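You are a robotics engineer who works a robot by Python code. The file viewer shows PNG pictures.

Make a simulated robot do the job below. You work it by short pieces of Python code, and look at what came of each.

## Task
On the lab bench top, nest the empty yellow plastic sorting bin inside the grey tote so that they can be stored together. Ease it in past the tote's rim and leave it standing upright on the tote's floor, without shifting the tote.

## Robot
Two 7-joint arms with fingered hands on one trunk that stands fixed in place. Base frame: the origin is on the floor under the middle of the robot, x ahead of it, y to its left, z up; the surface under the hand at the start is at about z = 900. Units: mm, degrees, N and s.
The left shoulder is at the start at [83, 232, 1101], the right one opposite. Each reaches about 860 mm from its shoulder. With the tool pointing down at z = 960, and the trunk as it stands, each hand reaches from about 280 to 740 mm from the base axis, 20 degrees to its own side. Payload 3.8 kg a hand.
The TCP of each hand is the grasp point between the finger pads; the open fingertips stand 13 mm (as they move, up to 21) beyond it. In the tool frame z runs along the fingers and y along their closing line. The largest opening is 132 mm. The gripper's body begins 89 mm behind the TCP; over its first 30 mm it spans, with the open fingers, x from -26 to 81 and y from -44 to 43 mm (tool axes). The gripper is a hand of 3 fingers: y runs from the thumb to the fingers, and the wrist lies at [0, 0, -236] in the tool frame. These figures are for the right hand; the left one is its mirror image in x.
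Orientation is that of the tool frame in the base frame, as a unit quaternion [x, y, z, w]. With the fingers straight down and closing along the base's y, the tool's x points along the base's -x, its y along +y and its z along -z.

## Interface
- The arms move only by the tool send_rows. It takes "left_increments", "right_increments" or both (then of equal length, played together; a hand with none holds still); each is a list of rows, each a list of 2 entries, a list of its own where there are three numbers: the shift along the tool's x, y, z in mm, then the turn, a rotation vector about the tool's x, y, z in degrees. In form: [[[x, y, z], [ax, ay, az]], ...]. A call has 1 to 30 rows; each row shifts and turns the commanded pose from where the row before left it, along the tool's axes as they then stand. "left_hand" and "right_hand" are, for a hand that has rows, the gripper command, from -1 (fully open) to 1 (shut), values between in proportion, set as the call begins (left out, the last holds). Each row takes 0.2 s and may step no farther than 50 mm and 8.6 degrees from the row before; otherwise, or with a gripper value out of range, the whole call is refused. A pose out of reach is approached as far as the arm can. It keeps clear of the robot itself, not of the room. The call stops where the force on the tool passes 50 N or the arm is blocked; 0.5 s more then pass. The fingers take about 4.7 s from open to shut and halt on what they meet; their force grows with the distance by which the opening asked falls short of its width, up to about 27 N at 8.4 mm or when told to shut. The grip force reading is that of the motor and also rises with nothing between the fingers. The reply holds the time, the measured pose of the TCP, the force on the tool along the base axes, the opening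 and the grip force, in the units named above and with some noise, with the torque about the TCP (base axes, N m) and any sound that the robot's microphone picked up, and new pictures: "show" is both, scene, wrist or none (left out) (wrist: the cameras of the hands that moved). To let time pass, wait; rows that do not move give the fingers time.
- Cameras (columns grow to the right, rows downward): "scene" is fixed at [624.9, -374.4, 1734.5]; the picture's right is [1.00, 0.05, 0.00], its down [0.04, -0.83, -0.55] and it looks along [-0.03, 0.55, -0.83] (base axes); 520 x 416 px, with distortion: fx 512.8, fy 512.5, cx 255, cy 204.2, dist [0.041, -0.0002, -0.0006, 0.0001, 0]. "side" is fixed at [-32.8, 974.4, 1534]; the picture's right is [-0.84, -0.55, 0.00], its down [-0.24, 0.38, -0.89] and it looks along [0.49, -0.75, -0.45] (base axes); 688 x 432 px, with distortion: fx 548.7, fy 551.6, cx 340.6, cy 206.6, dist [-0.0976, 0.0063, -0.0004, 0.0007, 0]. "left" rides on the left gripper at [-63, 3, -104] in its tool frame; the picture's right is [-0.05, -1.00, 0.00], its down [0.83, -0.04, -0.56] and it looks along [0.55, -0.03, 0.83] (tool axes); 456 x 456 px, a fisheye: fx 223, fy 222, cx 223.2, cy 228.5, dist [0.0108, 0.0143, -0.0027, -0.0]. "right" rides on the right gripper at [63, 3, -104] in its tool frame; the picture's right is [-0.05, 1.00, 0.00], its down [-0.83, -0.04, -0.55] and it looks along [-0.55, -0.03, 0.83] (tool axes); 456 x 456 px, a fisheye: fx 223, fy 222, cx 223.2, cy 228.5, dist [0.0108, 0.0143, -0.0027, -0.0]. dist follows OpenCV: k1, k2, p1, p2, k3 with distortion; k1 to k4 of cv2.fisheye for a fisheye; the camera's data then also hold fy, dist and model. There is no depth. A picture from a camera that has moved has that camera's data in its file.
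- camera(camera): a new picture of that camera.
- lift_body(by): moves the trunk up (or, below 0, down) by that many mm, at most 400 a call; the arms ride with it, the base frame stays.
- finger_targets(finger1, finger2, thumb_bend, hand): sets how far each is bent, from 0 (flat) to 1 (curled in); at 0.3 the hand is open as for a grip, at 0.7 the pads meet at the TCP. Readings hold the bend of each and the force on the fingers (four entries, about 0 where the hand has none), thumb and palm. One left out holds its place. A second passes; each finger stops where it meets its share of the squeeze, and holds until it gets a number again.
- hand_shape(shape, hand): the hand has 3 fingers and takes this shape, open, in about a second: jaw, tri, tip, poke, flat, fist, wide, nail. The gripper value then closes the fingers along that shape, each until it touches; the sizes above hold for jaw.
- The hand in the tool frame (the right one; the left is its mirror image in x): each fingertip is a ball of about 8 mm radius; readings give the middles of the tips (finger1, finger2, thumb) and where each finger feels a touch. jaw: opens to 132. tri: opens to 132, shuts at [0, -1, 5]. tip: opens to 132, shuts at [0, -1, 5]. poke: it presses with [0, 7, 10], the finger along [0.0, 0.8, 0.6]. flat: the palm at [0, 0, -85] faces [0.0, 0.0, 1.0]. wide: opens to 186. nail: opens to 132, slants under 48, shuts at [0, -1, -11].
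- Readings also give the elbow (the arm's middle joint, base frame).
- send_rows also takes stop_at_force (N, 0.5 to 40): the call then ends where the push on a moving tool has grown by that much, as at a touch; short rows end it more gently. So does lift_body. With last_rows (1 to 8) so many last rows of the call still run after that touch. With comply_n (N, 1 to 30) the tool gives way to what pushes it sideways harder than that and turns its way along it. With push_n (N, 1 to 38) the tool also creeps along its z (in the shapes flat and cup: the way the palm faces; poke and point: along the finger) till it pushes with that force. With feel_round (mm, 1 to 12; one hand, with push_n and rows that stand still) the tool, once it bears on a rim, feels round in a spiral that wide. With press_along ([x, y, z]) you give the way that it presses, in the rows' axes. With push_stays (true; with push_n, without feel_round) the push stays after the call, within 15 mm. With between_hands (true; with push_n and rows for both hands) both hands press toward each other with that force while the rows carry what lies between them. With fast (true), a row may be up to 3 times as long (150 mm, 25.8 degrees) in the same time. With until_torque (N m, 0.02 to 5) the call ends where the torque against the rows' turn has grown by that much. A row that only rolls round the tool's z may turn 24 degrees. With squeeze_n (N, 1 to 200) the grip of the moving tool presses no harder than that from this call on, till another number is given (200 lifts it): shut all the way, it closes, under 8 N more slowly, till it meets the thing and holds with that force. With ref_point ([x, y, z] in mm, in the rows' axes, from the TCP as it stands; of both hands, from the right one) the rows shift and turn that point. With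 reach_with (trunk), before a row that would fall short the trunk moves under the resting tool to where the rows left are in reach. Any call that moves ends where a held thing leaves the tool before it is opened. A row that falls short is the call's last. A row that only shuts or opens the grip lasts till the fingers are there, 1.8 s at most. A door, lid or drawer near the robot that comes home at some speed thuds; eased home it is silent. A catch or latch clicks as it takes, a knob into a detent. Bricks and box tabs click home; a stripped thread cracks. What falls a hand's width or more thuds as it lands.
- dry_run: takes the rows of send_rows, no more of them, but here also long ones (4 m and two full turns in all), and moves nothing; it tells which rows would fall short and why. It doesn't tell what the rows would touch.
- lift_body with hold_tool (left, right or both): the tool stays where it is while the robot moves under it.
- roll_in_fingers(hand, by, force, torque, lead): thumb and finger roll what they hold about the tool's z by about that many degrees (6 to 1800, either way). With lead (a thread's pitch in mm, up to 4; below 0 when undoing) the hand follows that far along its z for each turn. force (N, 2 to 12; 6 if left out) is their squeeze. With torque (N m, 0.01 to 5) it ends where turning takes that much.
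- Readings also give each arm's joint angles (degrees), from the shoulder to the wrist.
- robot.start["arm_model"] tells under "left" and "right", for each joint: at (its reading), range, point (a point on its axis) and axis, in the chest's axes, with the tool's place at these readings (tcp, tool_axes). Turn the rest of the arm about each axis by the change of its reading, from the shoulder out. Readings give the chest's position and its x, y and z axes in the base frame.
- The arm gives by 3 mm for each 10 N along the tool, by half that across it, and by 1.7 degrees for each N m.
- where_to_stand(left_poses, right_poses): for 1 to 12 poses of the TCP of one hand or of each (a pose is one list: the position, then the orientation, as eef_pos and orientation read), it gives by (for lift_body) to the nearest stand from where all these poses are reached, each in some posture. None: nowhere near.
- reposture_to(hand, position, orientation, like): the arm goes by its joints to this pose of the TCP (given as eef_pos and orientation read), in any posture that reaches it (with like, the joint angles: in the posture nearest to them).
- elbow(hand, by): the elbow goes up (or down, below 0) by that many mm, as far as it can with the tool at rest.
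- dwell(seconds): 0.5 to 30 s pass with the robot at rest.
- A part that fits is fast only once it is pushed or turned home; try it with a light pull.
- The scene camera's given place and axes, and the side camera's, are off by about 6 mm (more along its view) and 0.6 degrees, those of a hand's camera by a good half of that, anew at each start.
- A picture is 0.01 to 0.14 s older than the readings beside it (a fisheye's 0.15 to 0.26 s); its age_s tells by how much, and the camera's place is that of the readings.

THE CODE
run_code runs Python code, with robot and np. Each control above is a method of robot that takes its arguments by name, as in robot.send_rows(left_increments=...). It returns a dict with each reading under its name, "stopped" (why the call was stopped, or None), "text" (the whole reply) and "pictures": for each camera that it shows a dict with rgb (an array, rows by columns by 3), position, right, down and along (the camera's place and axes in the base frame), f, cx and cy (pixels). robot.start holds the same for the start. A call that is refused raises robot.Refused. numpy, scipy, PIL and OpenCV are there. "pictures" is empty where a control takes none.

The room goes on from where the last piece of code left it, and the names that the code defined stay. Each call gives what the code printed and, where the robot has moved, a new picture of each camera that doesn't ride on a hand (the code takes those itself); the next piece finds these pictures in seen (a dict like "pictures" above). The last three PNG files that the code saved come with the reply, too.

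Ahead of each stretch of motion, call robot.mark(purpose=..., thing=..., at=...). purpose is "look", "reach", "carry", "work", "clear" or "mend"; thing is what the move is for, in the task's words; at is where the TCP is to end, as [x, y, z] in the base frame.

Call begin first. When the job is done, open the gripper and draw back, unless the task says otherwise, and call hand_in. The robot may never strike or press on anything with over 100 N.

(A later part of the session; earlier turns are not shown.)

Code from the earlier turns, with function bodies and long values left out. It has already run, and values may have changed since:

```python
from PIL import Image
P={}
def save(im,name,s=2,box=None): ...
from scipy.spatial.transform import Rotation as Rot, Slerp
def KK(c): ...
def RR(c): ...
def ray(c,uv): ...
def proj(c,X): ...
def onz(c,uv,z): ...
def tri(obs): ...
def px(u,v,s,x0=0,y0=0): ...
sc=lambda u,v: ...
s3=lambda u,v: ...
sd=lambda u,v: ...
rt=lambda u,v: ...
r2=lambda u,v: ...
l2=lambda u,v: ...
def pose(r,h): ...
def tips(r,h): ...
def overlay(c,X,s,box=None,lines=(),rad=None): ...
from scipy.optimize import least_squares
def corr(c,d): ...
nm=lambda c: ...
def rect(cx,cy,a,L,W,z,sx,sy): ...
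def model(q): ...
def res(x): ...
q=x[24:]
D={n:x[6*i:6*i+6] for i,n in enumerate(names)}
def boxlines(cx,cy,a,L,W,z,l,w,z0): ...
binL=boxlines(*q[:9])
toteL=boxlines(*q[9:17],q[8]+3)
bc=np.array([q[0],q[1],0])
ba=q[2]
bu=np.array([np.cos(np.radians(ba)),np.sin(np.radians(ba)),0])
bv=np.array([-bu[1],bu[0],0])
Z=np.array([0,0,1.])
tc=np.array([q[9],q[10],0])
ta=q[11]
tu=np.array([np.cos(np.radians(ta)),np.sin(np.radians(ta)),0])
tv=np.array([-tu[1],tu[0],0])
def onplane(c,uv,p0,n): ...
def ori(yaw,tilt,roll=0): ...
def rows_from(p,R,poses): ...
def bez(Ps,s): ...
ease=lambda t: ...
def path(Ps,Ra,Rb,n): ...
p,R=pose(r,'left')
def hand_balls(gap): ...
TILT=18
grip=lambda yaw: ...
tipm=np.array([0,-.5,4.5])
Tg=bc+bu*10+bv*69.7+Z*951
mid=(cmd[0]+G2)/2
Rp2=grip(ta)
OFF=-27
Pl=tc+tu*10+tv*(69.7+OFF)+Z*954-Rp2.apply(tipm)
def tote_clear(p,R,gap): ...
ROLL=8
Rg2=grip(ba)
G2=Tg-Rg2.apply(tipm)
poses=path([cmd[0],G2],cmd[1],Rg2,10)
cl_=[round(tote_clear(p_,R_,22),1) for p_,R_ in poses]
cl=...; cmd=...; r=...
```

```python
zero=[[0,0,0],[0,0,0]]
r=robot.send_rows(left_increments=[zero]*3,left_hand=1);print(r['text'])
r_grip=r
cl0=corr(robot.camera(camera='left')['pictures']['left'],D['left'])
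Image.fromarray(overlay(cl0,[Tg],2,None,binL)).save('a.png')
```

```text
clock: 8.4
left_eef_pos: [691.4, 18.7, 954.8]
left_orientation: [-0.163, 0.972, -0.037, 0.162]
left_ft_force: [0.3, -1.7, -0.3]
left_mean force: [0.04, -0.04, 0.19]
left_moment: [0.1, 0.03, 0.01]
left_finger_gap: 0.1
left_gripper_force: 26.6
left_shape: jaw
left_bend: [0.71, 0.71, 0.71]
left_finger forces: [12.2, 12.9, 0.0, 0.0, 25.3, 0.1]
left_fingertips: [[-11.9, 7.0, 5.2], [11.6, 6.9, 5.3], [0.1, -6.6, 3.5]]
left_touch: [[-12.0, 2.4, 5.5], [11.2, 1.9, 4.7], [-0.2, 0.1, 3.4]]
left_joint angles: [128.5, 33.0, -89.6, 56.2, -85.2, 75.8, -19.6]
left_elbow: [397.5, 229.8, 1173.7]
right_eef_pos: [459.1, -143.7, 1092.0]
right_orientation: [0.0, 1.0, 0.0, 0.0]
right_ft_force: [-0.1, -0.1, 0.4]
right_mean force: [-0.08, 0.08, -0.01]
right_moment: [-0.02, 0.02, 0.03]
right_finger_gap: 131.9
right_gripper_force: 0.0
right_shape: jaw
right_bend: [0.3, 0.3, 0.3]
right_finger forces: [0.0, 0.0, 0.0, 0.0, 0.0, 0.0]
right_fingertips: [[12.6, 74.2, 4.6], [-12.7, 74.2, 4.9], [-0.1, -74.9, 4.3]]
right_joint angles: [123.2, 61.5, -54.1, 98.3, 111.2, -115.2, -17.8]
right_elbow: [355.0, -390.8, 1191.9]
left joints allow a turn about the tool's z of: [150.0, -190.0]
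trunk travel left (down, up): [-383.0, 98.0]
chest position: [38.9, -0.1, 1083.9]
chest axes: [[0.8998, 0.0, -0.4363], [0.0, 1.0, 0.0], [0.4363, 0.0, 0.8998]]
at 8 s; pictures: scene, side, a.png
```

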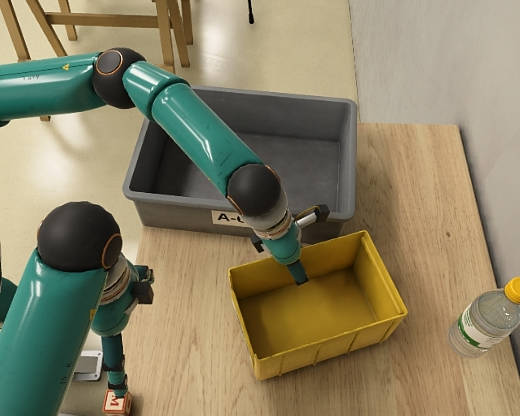

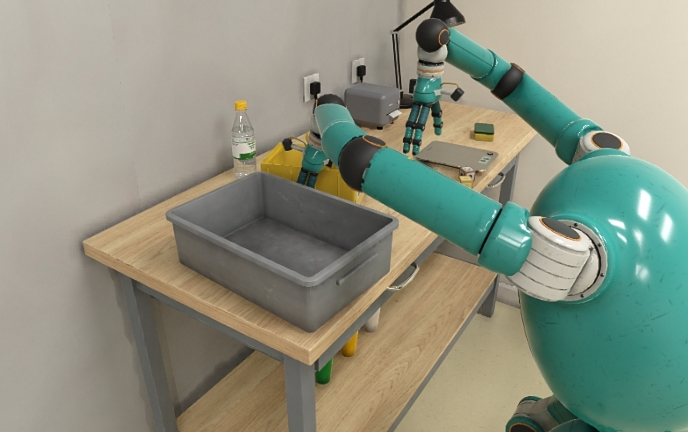

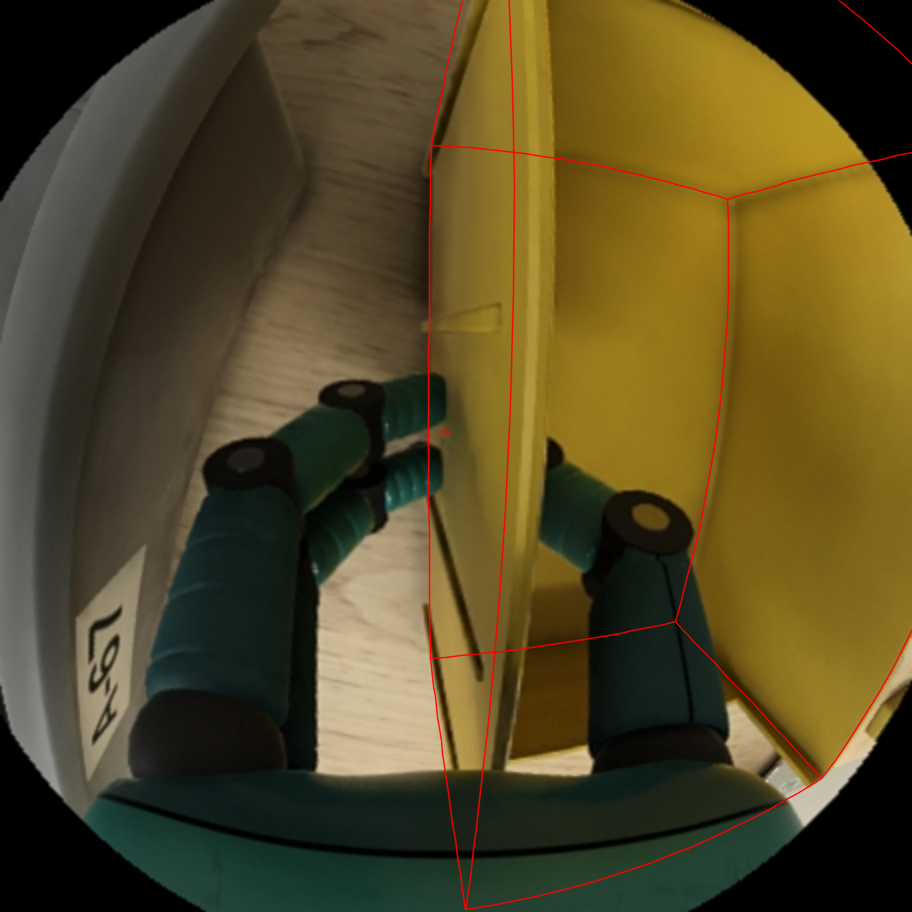

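```python
Rp2=grip(ta);OFF=-22
Pl=tc+tu*10+tv*(69.7+OFF)+Z*954-Rp2.apply(tipm)
up=G2+np.array([-8,0,160])
poses=path([cmd[0],cmd[0]+np.array([0,-4,100]),up],cmd[1],cmd[1],11)
rows=rows_from(*cmd,poses)
t=robot.dry_run(left_increments=rows)['text'];print(t)
if 'every row is in reach' in t:
    robot.mark(purpose='carry',thing='yellow plastic sorting bin',at=Pl.tolist())
    r=robot.send_rows(left_increments=rows);print(r['text'])
    cmd=poses[-1]
    pg,Rgm=pose(r_grip,'left')
    def carried(r,L=binL):
        p,R=pose(r,'left');f=lambda X:p+(R*Rgm.inv()).apply(X-pg)
        return [(f(a),f(b)) for a,b in L]
    cl=corr(robot.camera(camera='left')['pictures']['left'],D['left'])
    cs=corr(robot.camera(camera='scene')['pictures']['scene'],D['scene'])
    cd=corr(robot.camera(camera='side')['pictures']['side'],D['side'])
    Image.fromarray(overlay(cl,[],2,None,carried(r))).save('a.png')
    Image.fromarray(overlay(cs,[],4,(110,70,450,380),carried(r)+toteL)).save('b.png')
    Image.fromarray(overlay(cd,[],4,(150,30,420,340),carried(r)+toteL)).save('c.png')
```

```text
every row is in reach
left fingertips at the last pose, as now bent (base frame): [[694.0, 29.0, 1113.0], [673.0, 22.0, 1105.0], [687.0, 12.0, 1113.0]]
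clock: 11.8
left_eef_pos: [685.6, 17.4, 1114.3]
left_orientation: [-0.162, 0.972, -0.042, 0.166]
left_ft_force: [-0.2, 0.3, -0.1]
left_moment: [-0.01, 0.03, 0.0]
left_finger_gap: 0.1
left_gripper_force: 27.1
left_shape: jaw
left_bend: [0.71, 0.71, 0.73]
left_finger forces: [0.0, 0.0, 0.1, 0.1, 0.0, 0.0]
left_fingertips: [[-11.9, 5.3, 4.6], [11.5, 6.4, 3.6], [0.3, -4.1, 1.7]]
left_joint angles: [141.3, 27.0, -84.7, 33.9, -80.3, 91.2, -33.2]
left_elbow: [373.2, 179.5, 1237.9]
right_eef_pos: [458.9, -143.7, 1092.0]
right_orientation: [0.0, 1.0, 0.0, 0.0]
right_ft_force: [-0.6, 0.0, -0.5]
right_moment: [-0.01, 0.0, 0.02]
right_finger_gap: 131.9
right_gripper_force: 0.1
right_shape: jaw
right_bend: [0.3, 0.3, 0.3]
right_finger forces: [0.0, 0.0, 0.1, 0.0, 0.0, 0.0]
right_fingertips: [[12.6, 74.2, 4.6], [-12.7, 74.2, 4.9], [-0.1, -74.9, 4.3]]
right_joint angles: [123.2, 61.5, -54.1, 98.3, 111.2, -115.1, -17.8]
right_elbow: [355.0, -390.8, 1191.9]
left joints allow a turn about the tool's z of: [140.0, -200.0]
trunk travel left (down, up): [-383.0, 98.0]
chest position: [38.8, -0.1, 1083.9]
chest axes: [[0.8999, 0.0, -0.4362], [0.0, 1.0, 0.0], [0.4362, 0.0, 0.8999]]
heard: thud
at 12 s; pictures: scene, side, a.png, b.png, c.png
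```

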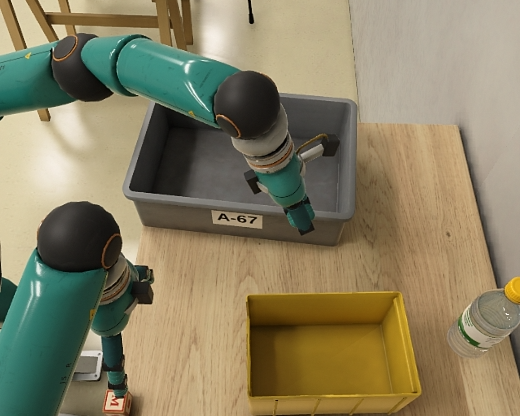

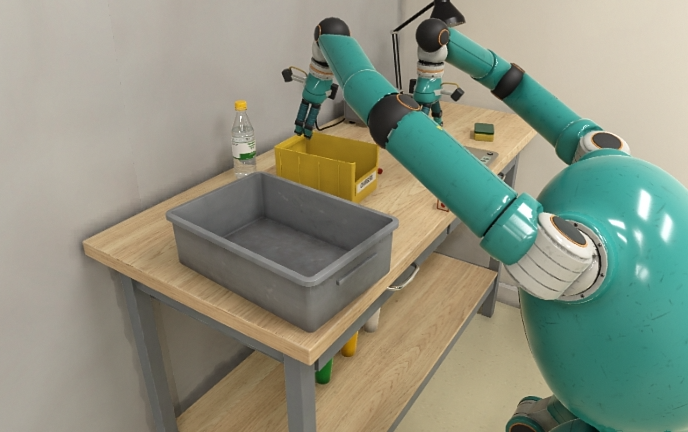

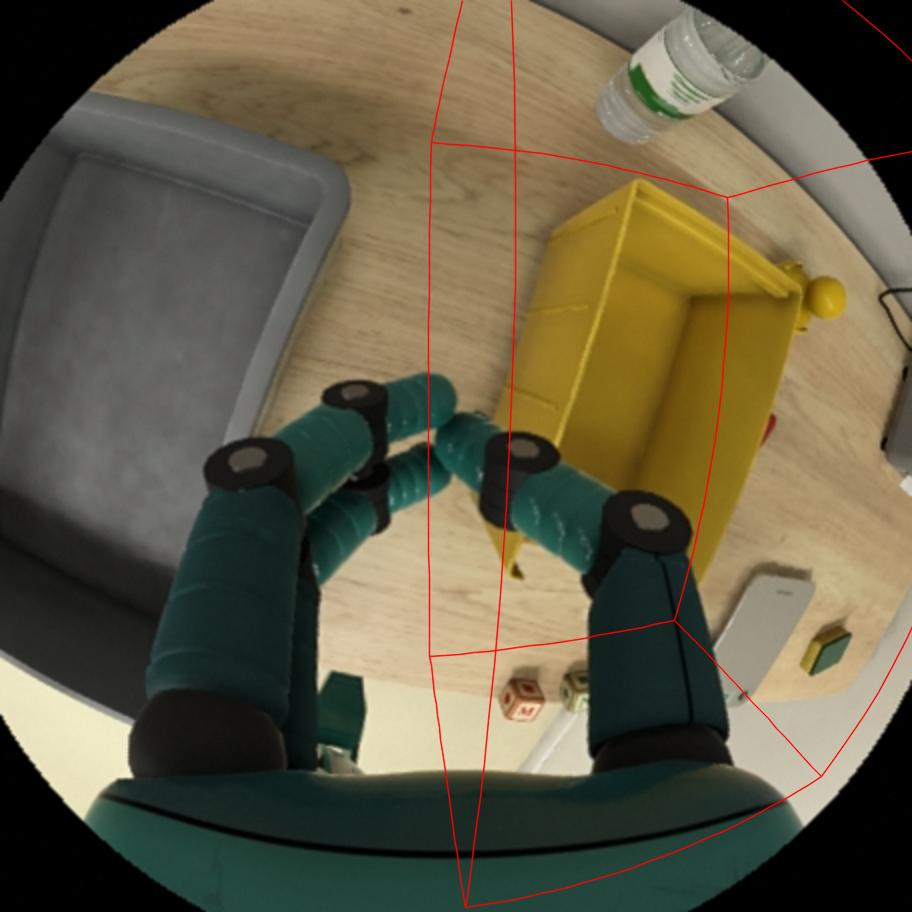

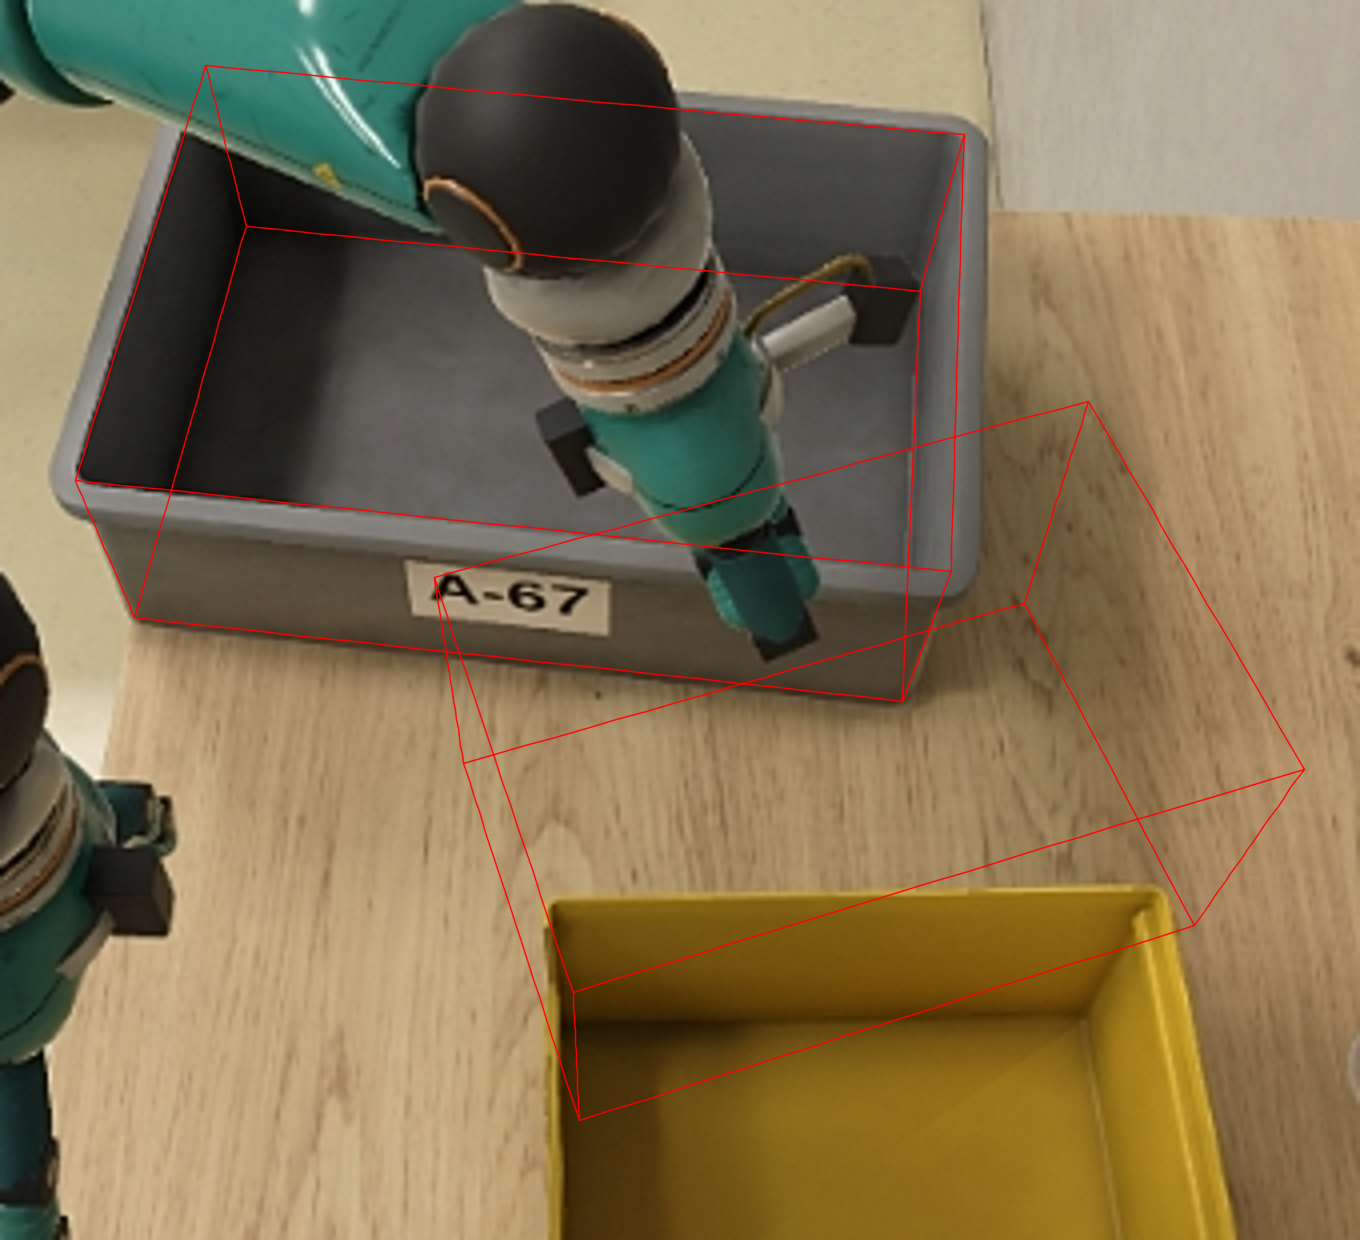

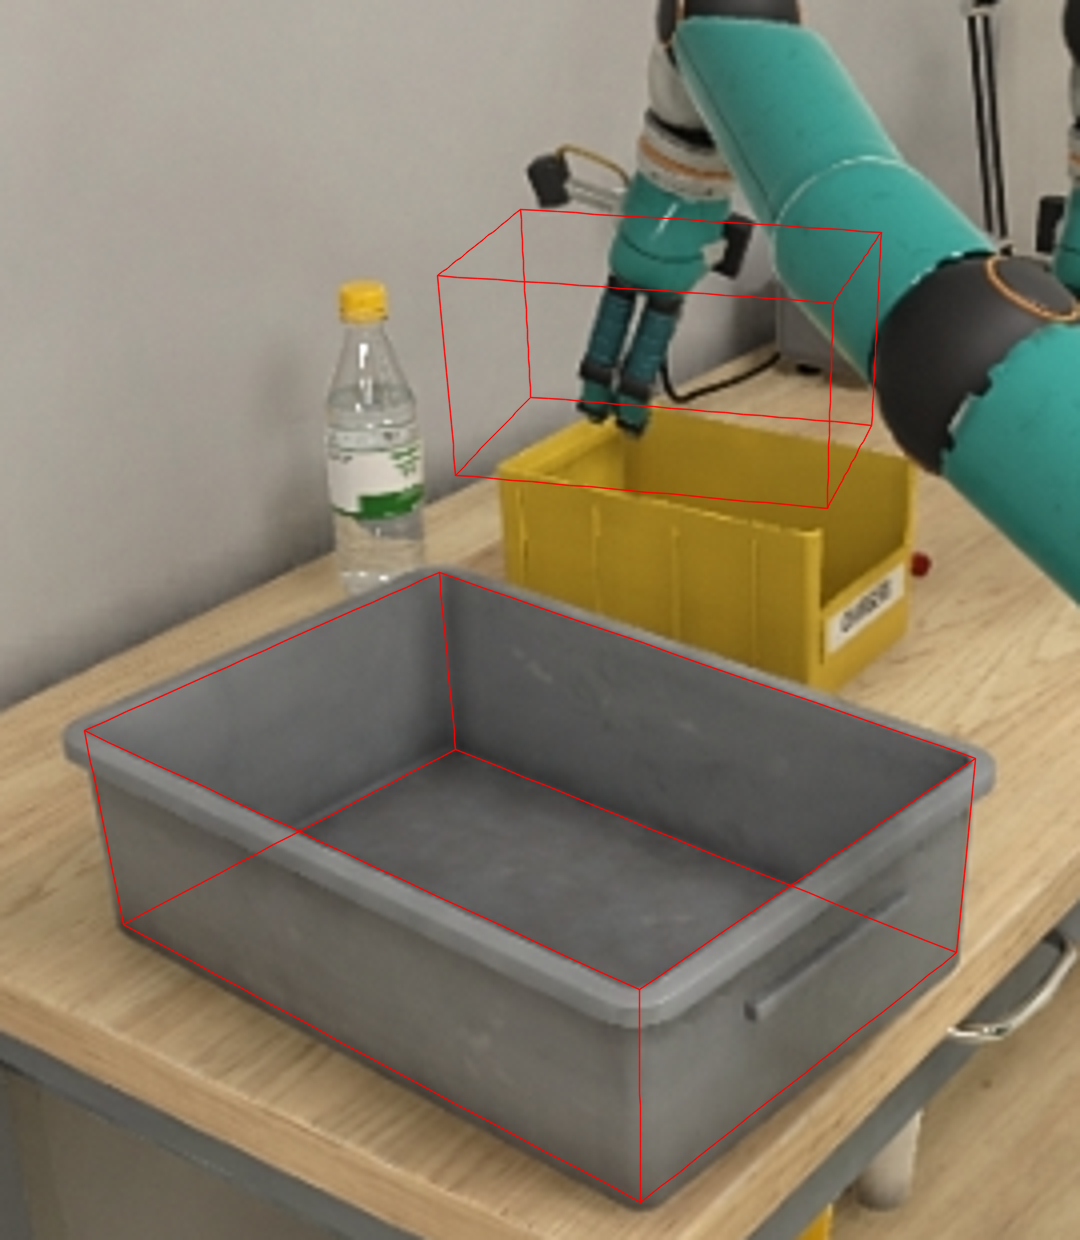

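```python
print(r['stopped'])
rr=robot.camera(camera='right');print(rr['text'][:200])
cr=corr(rr['pictures']['right'],D['right'])
save(np.hstack([P['right']['rgb'][80:420,20:456],cr['rgb'][80:420,20:456]]),'a.png',2)
save(cs['rgb'],'b.png',6,(230,270,440,416))
save(cl['rgb'],'c.png',5,(220,60,440,320))
```

```text
None
taken
at 12 s; pictures: a.png, b.png, c.png
```

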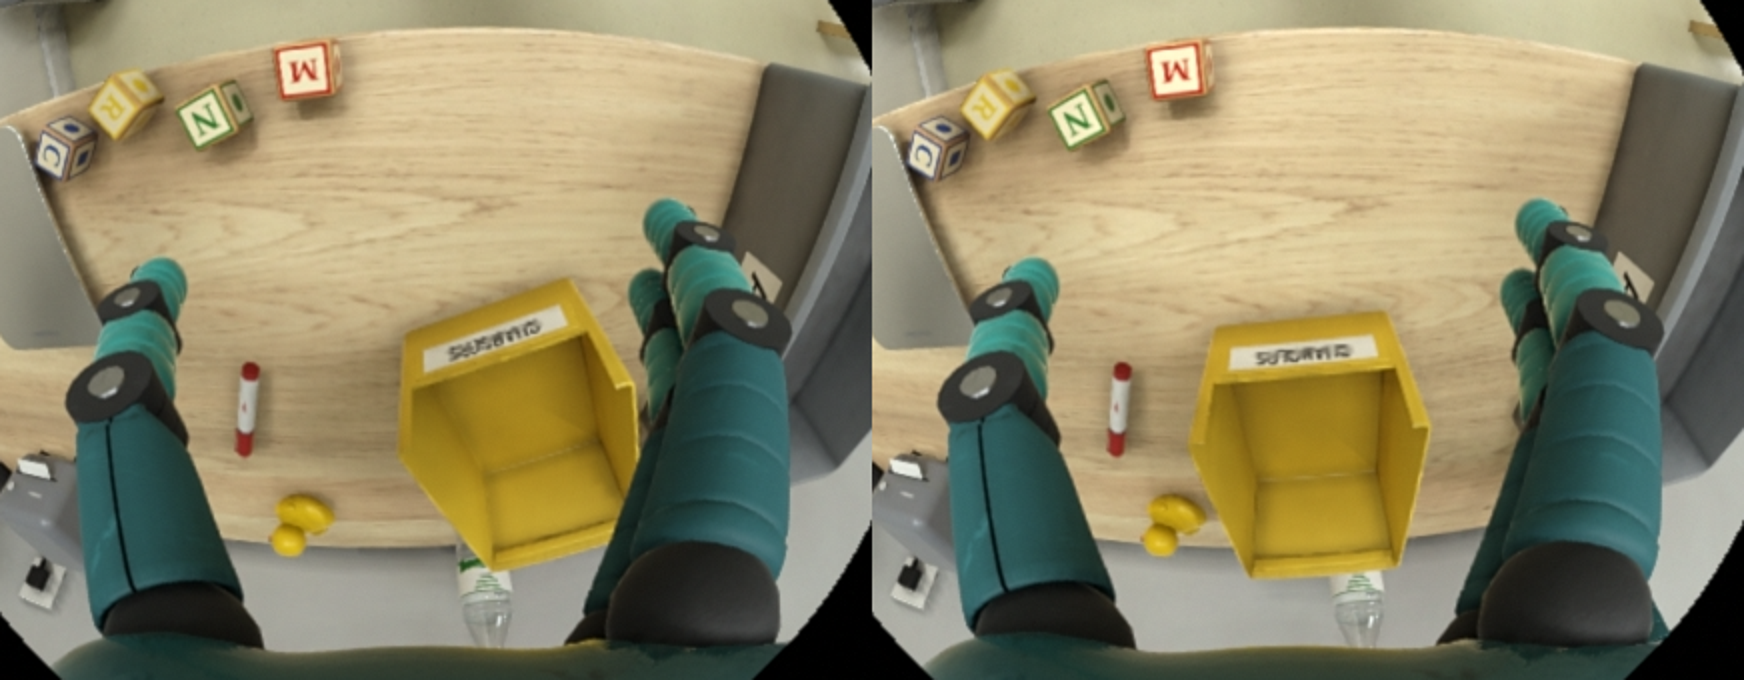

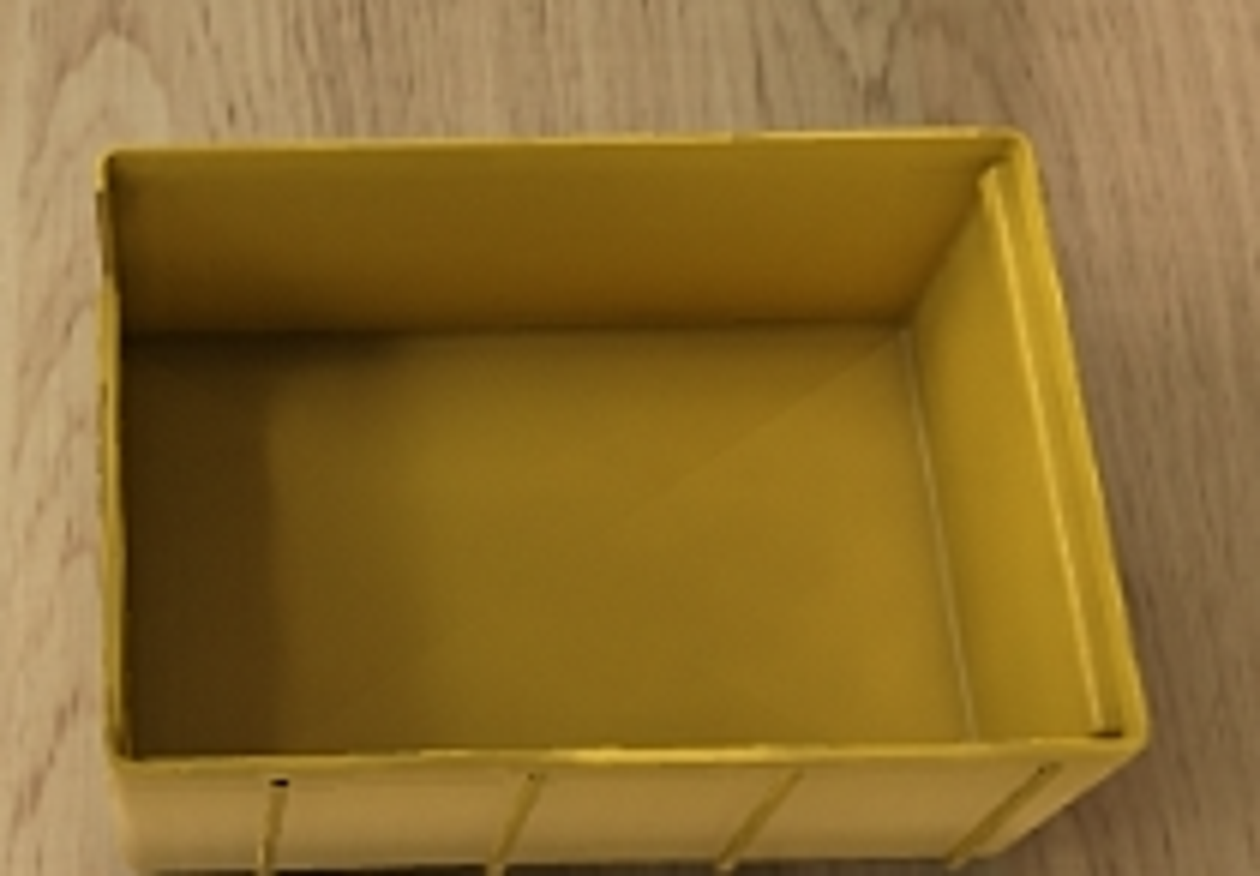

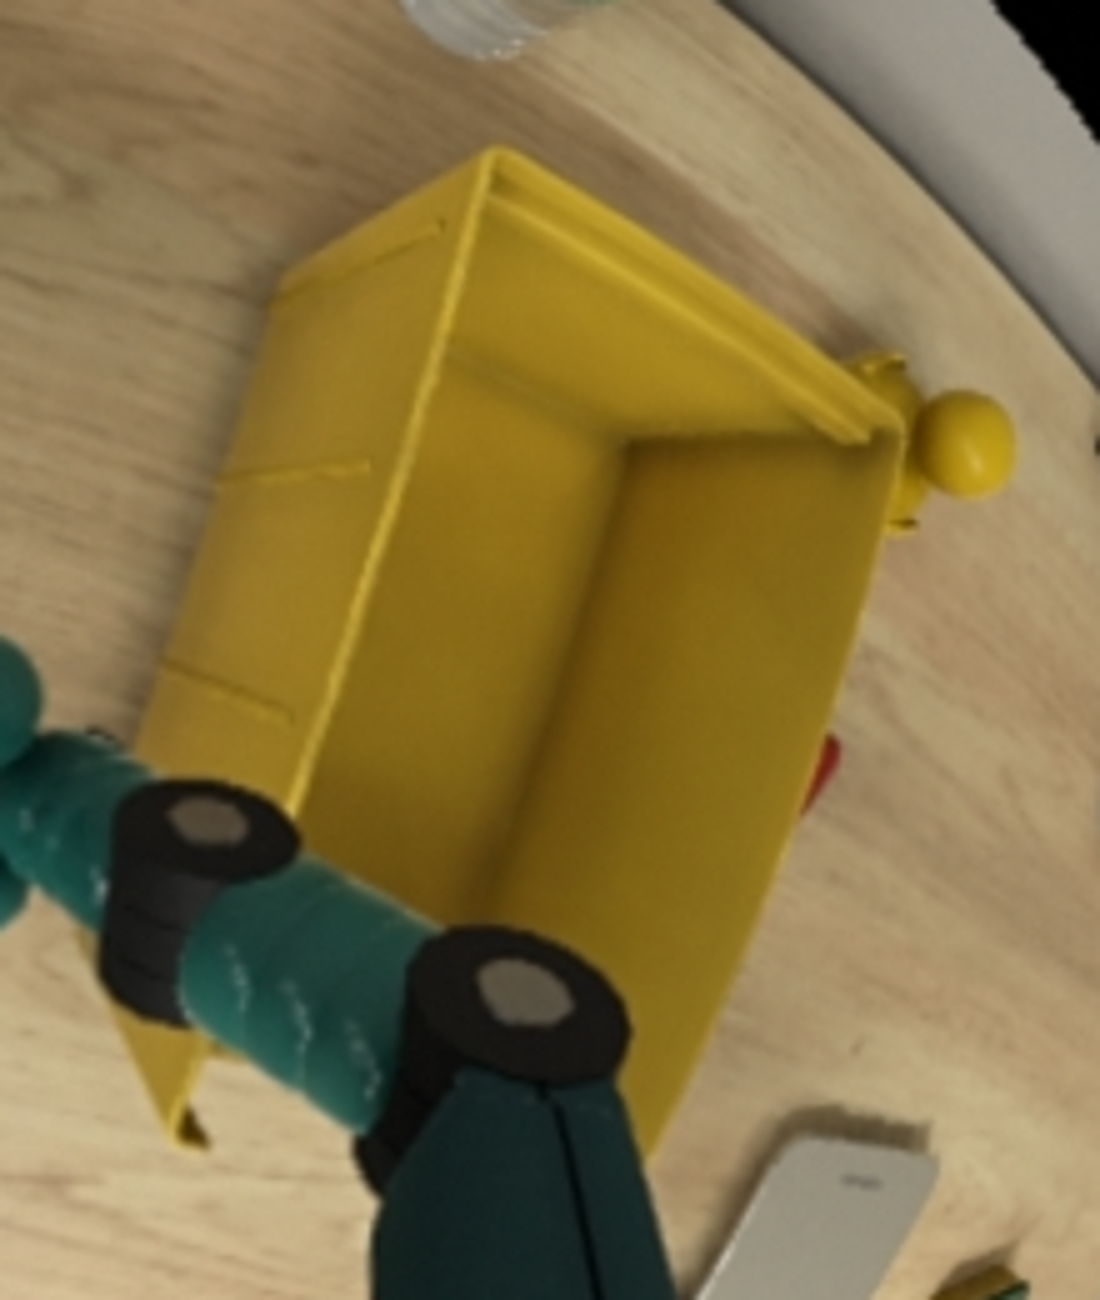

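```python
obs=[(cs,px(98,149,6,230,270),(-1,1)),(cs,px(1027,130,6,230,270),(1,1)),(cs,px(1150,750,6,230,270),(1,-1)),(cs,px(110,770,6,230,270),(-1,-1)),
(cl,px(492,143,5,220,60),(1,1)),(cl,px(908,417,5,220,60),(1,-1)),(cl,px(170,1140,5,220,60),(-1,1))]
for c,uv,s in obs: print(s,onz(c,uv,1026.5))
f=lambda x:np.concatenate([(onz(c,uv,1026.5)-rect(*x,229,145,1026.5,*s))[:2] for c,uv,s in obs])
S2=least_squares(f,[735,-130,3]);print(S2.x,S2.fun)
bc=np.array([*S2.x[:2],0]);ba=S2.x[2];bu=np.array([np.cos(np.radians(ba)),np.sin(np.radians(ba)),0]);bv=np.array([-bu[1],bu[0],0])
binL=boxlines(*S2.x,229,145,*q[5:9])
cur=pose(r,'left')
for TILT in (22,26,30,34):
  for ROLL in (12,):
    Rg2=grip(ba);Tg=bc+bu*10+bv*69.3+Z*958;G2=Tg-Rg2.apply(tipm);Rp2=grip(ta)
    Pl=tc+tu*10+tv*(69.7+OFF)+Z*961-Rp2.apply(tipm)
    ps=[(G2+Z*90-bu*45,Rg2),(G2,Rg2),(G2+Z*20,Rg2),(G2+Z*80+np.array([-30,20,0]),Rg2),(G2+Z*150+np.array([-70,70,0]),Rp2),(Pl+Z*150,Rp2),(Pl,Rp2)]
    print(TILT,ROLL,robot.dry_run(left_increments=rows_from(*cur,ps))['text'].split('\n')[0])
```

```text
(-1, 1) [ 604.1  -61.  1026.5]
(1, 1) [ 834.8  -46.3 1026.5]
(1, -1) [ 843.6 -193.6 1026.5]
(-1, -1) [ 613.9 -207.8 1026.5]
(1, 1) [ 836.1  -47.8 1026.5]
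(1, -1) [ 847.1 -192.2 1026.5]
(-1, 1) [ 608.4  -62.5 1026.5]
[ 725.5 -127.2    3.6] [-2.5  1.1 -0.3  1.3 -0.7 -1.2 -1.9 -0.9  1.  -0.1  2.8  0.2  1.8 -0.3]
22 12 every row is in reach
26 12 every row is in reach
30 12 every row is in reach
34 12 every row is in reach
at 12 s; pictures: scene, side
```

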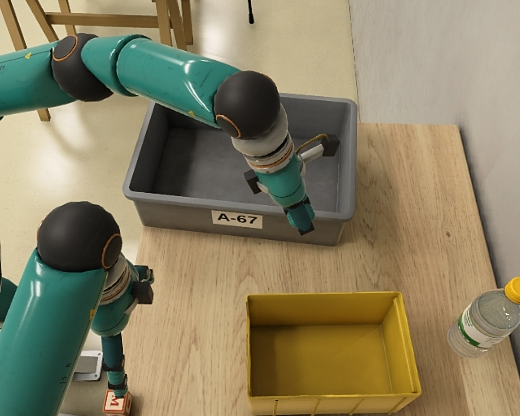

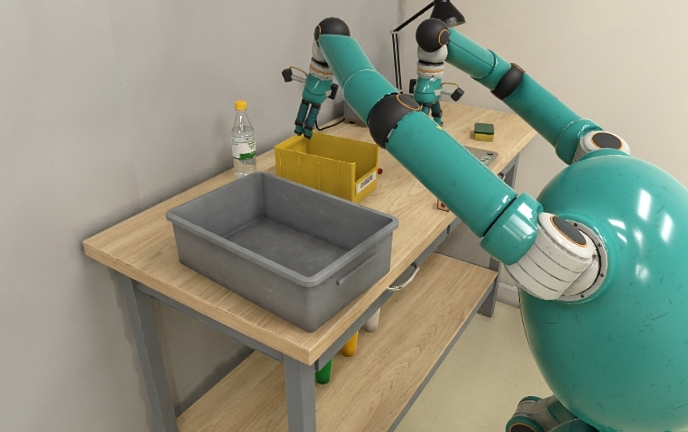

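```python
TILT=26;ROLL=12
Rg2=grip(ba);Tg=bc+bu*10+bv*69.3+Z*958.5;G2=Tg-Rg2.apply(tipm)
poses=path([cur[0],G2+Z*135-bu*55,G2+Z*115-bu*42,G2],cur[1],Rg2,16)
for p_,R_ in poses:
    t_=p_+R_.apply(tipm);print(np.array([(t_-bc)@bu,(t_-bc)@bv-70,t_[2]]),round(tote_clear(p_,R_,40)))
rows=rows_from(*cur,poses)
t=robot.dry_run(left_increments=rows)['text'];print(t)
if 'every row is in reach' in t:
    robot.mark(purpose='mend',thing='yellow plastic sorting bin',at=G2.tolist())
    r=robot.send_rows(left_increments=rows,left_hand=0.45);print(r['text'])
    cmd=poses[-1];print(G2)
    cl=corr(robot.camera(camera='left')['pictures']['left'],D['left'])
    Image.fromarray(overlay(cl,[Tg],2,None,binL)).save('a.png')
```

```text
[ -29.6   73.6 1109.6] 85
[ -31.    66.7 1107.9] 87
[ -32.8   56.9 1105.3] 91
[ -34.5   45.7 1101.7] 95
[ -35.5   34.4 1096.8] 100
[ -35.6   24.1 1090.3] 103
[ -34.2   15.6 1081.9] 105
[ -31.3    9.2 1071.1] 102
[ -26.9    4.7 1057.7] 98
[ -21.2    1.9 1041.9] 92
[ -14.6    0.4 1024.3] 87
[  -7.6   -0.3 1005.7] 78
[ -0.9  -0.6 988. ] 73
[  4.7  -0.7 972.8] 72
[  8.6  -0.7 962.3] 71
[ 10.   -0.7 958.5] 71
every row is in reach
left fingertips at the last pose, as now bent (base frame): [[740.0, -49.0, 963.0], [718.0, -50.0, 952.0], [728.0, -58.0, 961.0]]
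clock: 15.5
left_eef_pos: [726.3, -54.3, 963.2]
left_orientation: [-0.007, 0.97, -0.093, 0.223]
left_ft_force: [-0.4, -0.1, -0.5]
left_moment: [-0.02, 0.0, 0.0]
left_finger_gap: 34.5
left_gripper_force: 0.2
left_shape: jaw
left_bend: [0.59, 0.59, 0.6]
left_finger forces: [0.1, 0.0, 0.1, 0.0, 0.0, 0.1]
left_fingertips: [[-12.1, 26.6, 6.6], [11.7, 25.7, 5.0], [0.9, -26.4, 4.5]]
left_joint angles: [127.1, 24.1, -85.5, 43.8, -87.3, 66.4, -40.1]
left_elbow: [394.9, 184.6, 1153.6]
right_eef_pos: [458.9, -143.7, 1092.1]
right_orientation: [0.0, 1.0, 0.0, 0.0]
right_ft_force: [0.5, 0.6, -0.2]
right_moment: [0.0, -0.01, 0.0]
right_finger_gap: 131.9
right_gripper_force: 0.0
right_shape: jaw
right_bend: [0.3, 0.3, 0.3]
right_finger forces: [0.1, 0.0, 0.0, 0.1, 0.0, 0.1]
right_fingertips: [[12.6, 74.2, 4.6], [-12.7, 74.2, 4.9], [-0.1, -74.9, 4.3]]
right_joint angles: [123.2, 61.5, -54.1, 98.3, 111.2, -115.2, -17.8]
right_elbow: [355.0, -390.8, 1191.9]
left joints allow a turn about the tool's z of: [130.0, -210.0]
trunk travel left (down, up): [-383.0, 98.0]
chest position: [38.7, -0.1, 1083.9]
chest axes: [[0.8999, 0.0, -0.4361], [0.0, 1.0, 0.0], [0.4361, 0.0, 0.8999]]
[729.1 -56.1 962.4]
at 15 s; pictures: scene, side, a.png
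```

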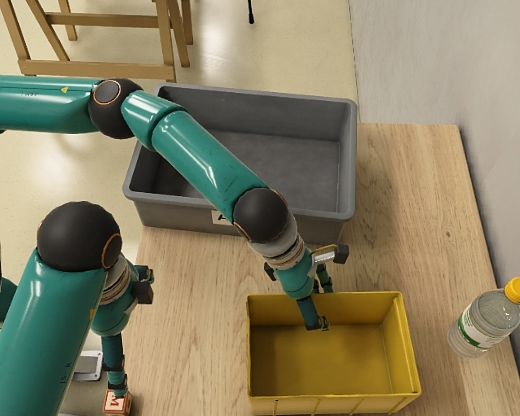

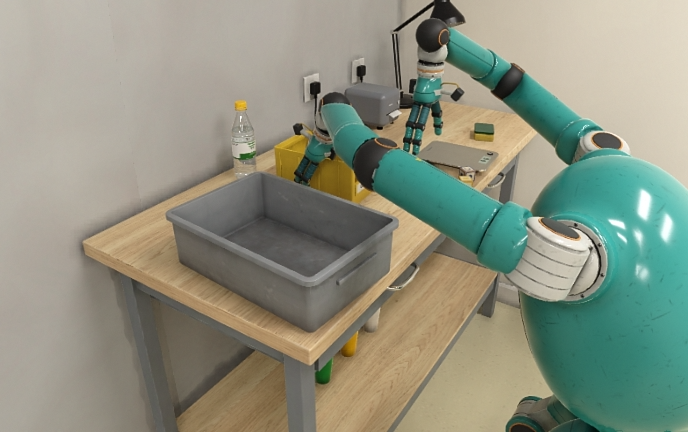

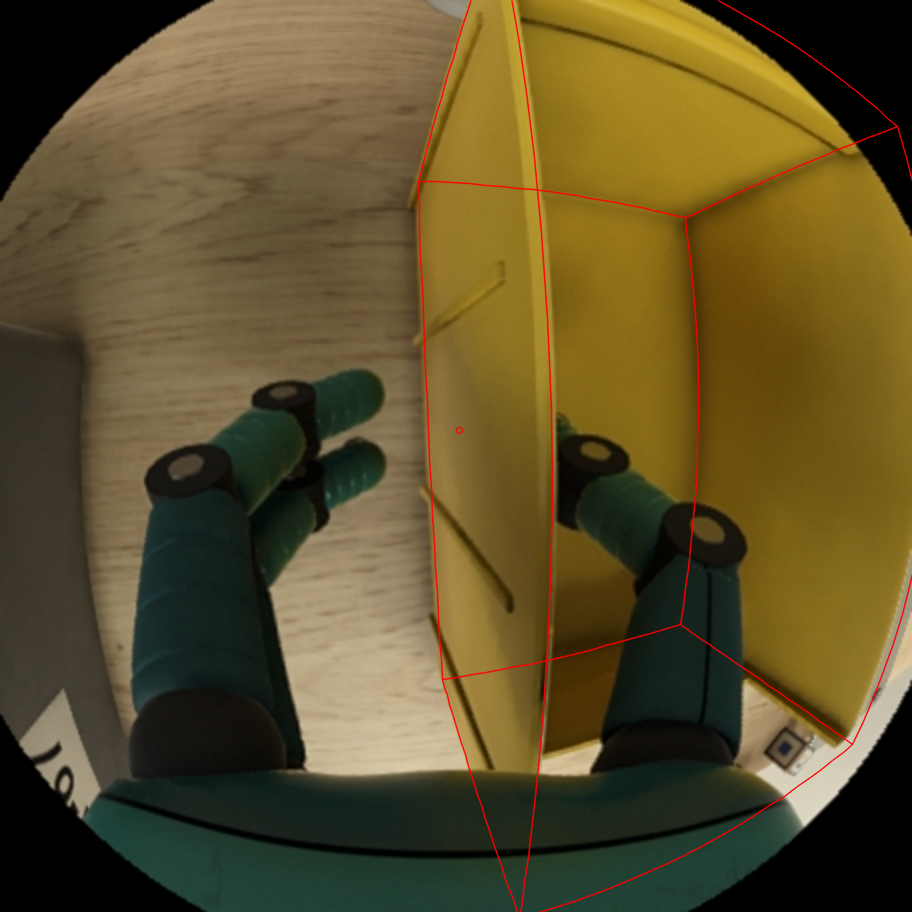

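```python
def brief(r):
    print({k:r.get(k) for k in ['stopped','clock']}, *[l for l in r['text'].split('\n') if l.startswith(('left_eef','left_ft','left_mean','left_moment','left_finger','left_touch','left_gripper','left_joint a','heard'))],sep='\n  ')
cmd=pose(r,'left')
p1=cmd[0]+bu*2.5
r=robot.send_rows(left_increments=rows_from(*cmd,[(p1,cmd[1])])+[zero]*2,left_hand=1,squeeze_n=16,show='wrist');brief(r)
cmd=(p1,cmd[1]);r_grip=r;ims=[r['pictures']['left']['rgb']]
ff=r['left_finger forces']
if ff[4]>8 and min(ff[:2])>2:
    poses=path([cmd[0],cmd[0]+Z*15],cmd[1],cmd[1],4)
    r=robot.send_rows(left_increments=rows_from(*cmd,poses),show='wrist');brief(r);cmd=poses[-1];ims.append(r['pictures']['left']['rgb'])
    r=robot.dwell(seconds=1.0);brief(r)
    ims.append(robot.camera(camera='left')['pictures']['left']['rgb'])
for i,im in enumerate(ims): save(im,'abc'[i]+'.png',2)
```

```text
{'stopped': None, 'clock': 16.5}
  left_eef_pos: [729.0, -54.3, 962.1]
  left_ft_force: [0.6, -0.3, 0.7]
  left_mean force: [0.23, 0.07, -0.11]
  left_moment: [0.01, 0.0, -0.01]
  left_finger_gap: 6.7
  left_gripper_force: 0.1
  left_finger forces: [0.1, 0.1, 0.1, 0.0, 0.0, 0.0]
  left_fingertips: [[-12.1, 11.6, 6.3], [12.1, 13.9, 5.3], [-0.6, -13.2, 5.3]]
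  left_joint angles: [127.0, 23.6, -85.4, 42.7, -87.1, 66.4, -40.7]
at 17 s; pictures: scene, side, a.png
```

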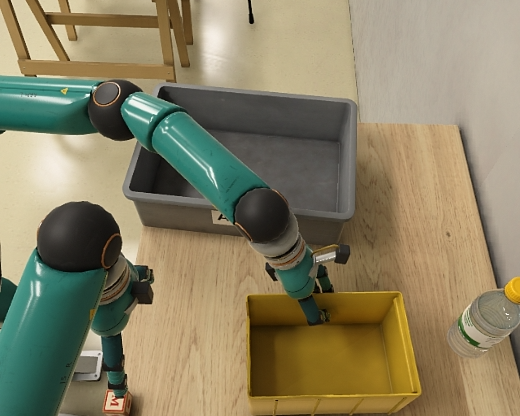

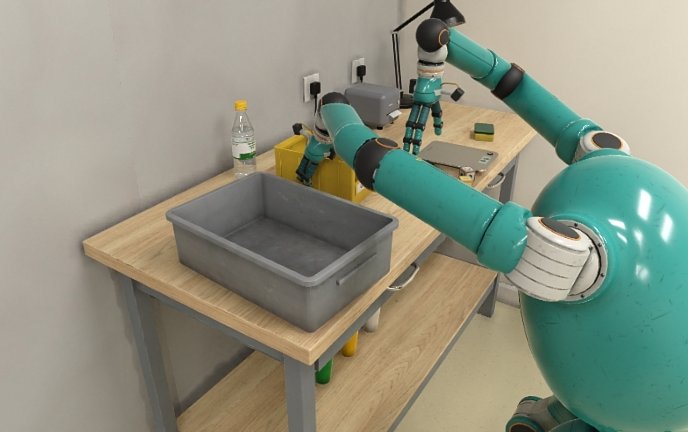

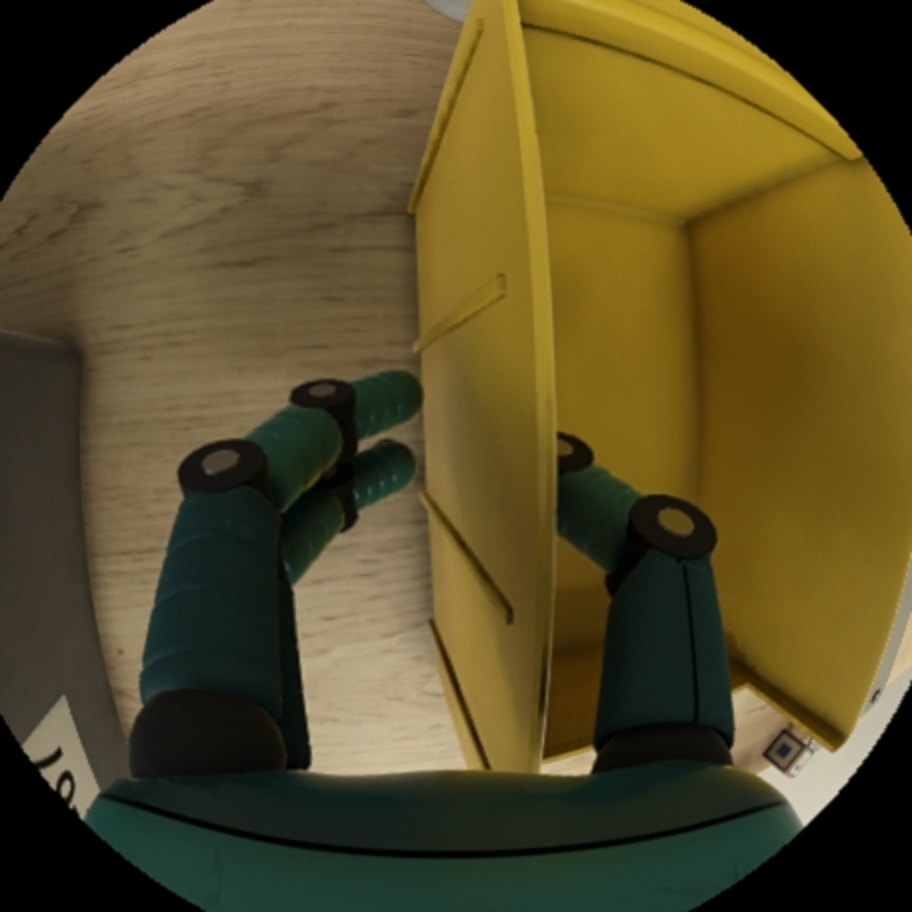

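```python
r=robot.send_rows(left_increments=[zero]*2,show='wrist');brief(r)
r_grip=r;ims=[r['pictures']['left']['rgb']]
ff=r['left_finger forces']
if ff[4]>8 and min(ff[:2])>2:
    robot.mark(purpose='mend',thing='yellow plastic sorting bin',at=(cmd[0]+Z*15).tolist())
    poses=path([cmd[0],cmd[0]+Z*15],cmd[1],cmd[1],4)
    r=robot.send_rows(left_increments=rows_from(*cmd,poses),show='wrist');brief(r);cmd=poses[-1];ims.append(r['pictures']['left']['rgb'])
    r=robot.dwell(seconds=1.0);brief(r)
    ims.append(robot.camera(camera='left')['pictures']['left']['rgb'])
for i,im in enumerate(ims): save(im,'abc'[i]+'.png',2)
```

```text
{'stopped': None, 'clock': 17.3}
  left_eef_pos: [729.1, -54.6, 961.7]
  left_ft_force: [-0.9, 0.0, 0.8]
  left_mean force: [-0.1, -0.64, 0.01]
  left_moment: [0.02, 0.0, 0.03]
  left_finger_gap: 0.0
  left_gripper_force: 16.5
  left_finger forces: [7.8, 6.2, 0.0, 0.1, 14.5, 0.0]
  left_fingertips: [[-11.6, 7.3, 5.2], [13.1, 7.4, 5.5], [0.1, -8.1, 3.2]]
  left_touch: [[-11.8, 1.8, 6.1], [11.2, 0.4, 6.8], [0.2, -2.7, 2.9]]
  left_joint angles: [127.0, 23.6, -85.4, 42.6, -87.1, 66.4, -40.7]
{'stopped': None, 'clock': 18.6}
  left_eef_pos: [729.3, -53.9, 977.0]
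  left_ft_force: [-0.1, 0.1, -2.0]
  left_moment: [0.1, 0.03, 0.02]
  left_finger_gap: 0.0
  left_gripper_force: 15.7
  left_finger forces: [7.4, 8.3, 0.1, 0.1, 16.1, 0.0]
  left_fingertips: [[-11.6, 6.1, 4.8], [13.1, 7.4, 5.5], [0.1, -8.1, 3.2]]
  left_touch: [[-10.7, 0.4, 6.7], [12.4, 2.1, 6.1], [0.1, -3.7, 3.4]]
  left_joint angles: [128.2, 23.5, -84.9, 41.6, -86.6, 67.8, -41.5]
{'stopped': None, 'clock': 19.6}
  left_eef_pos: [729.4, -54.1, 977.2]
  left_ft_force: [0.1, -0.5, -3.1]
  left_mean force: [-0.04, 0.13, -2.36]
  left_moment: [0.05, 0.01, -0.02]
  left_finger_gap: 0.0
  left_gripper_force: 15.9
  left_finger forces: [7.5, 8.4, 0.1, 0.0, 16.0, 0.1]
  left_fingertips: [[-11.6, 6.1, 4.8], [13.1, 7.4, 5.5], [0.1, -8.1, 3.2]]
  left_touch: [[-11.8, 0.5, 6.8], [11.6, 2.1, 5.7], [0.9, -3.8, 2.0]]
  left_joint angles: [128.2, 23.4, -84.9, 41.5, -86.6, 67.8, -41.6]
at 20 s; pictures: scene, side, a.png, b.png, c.png
```

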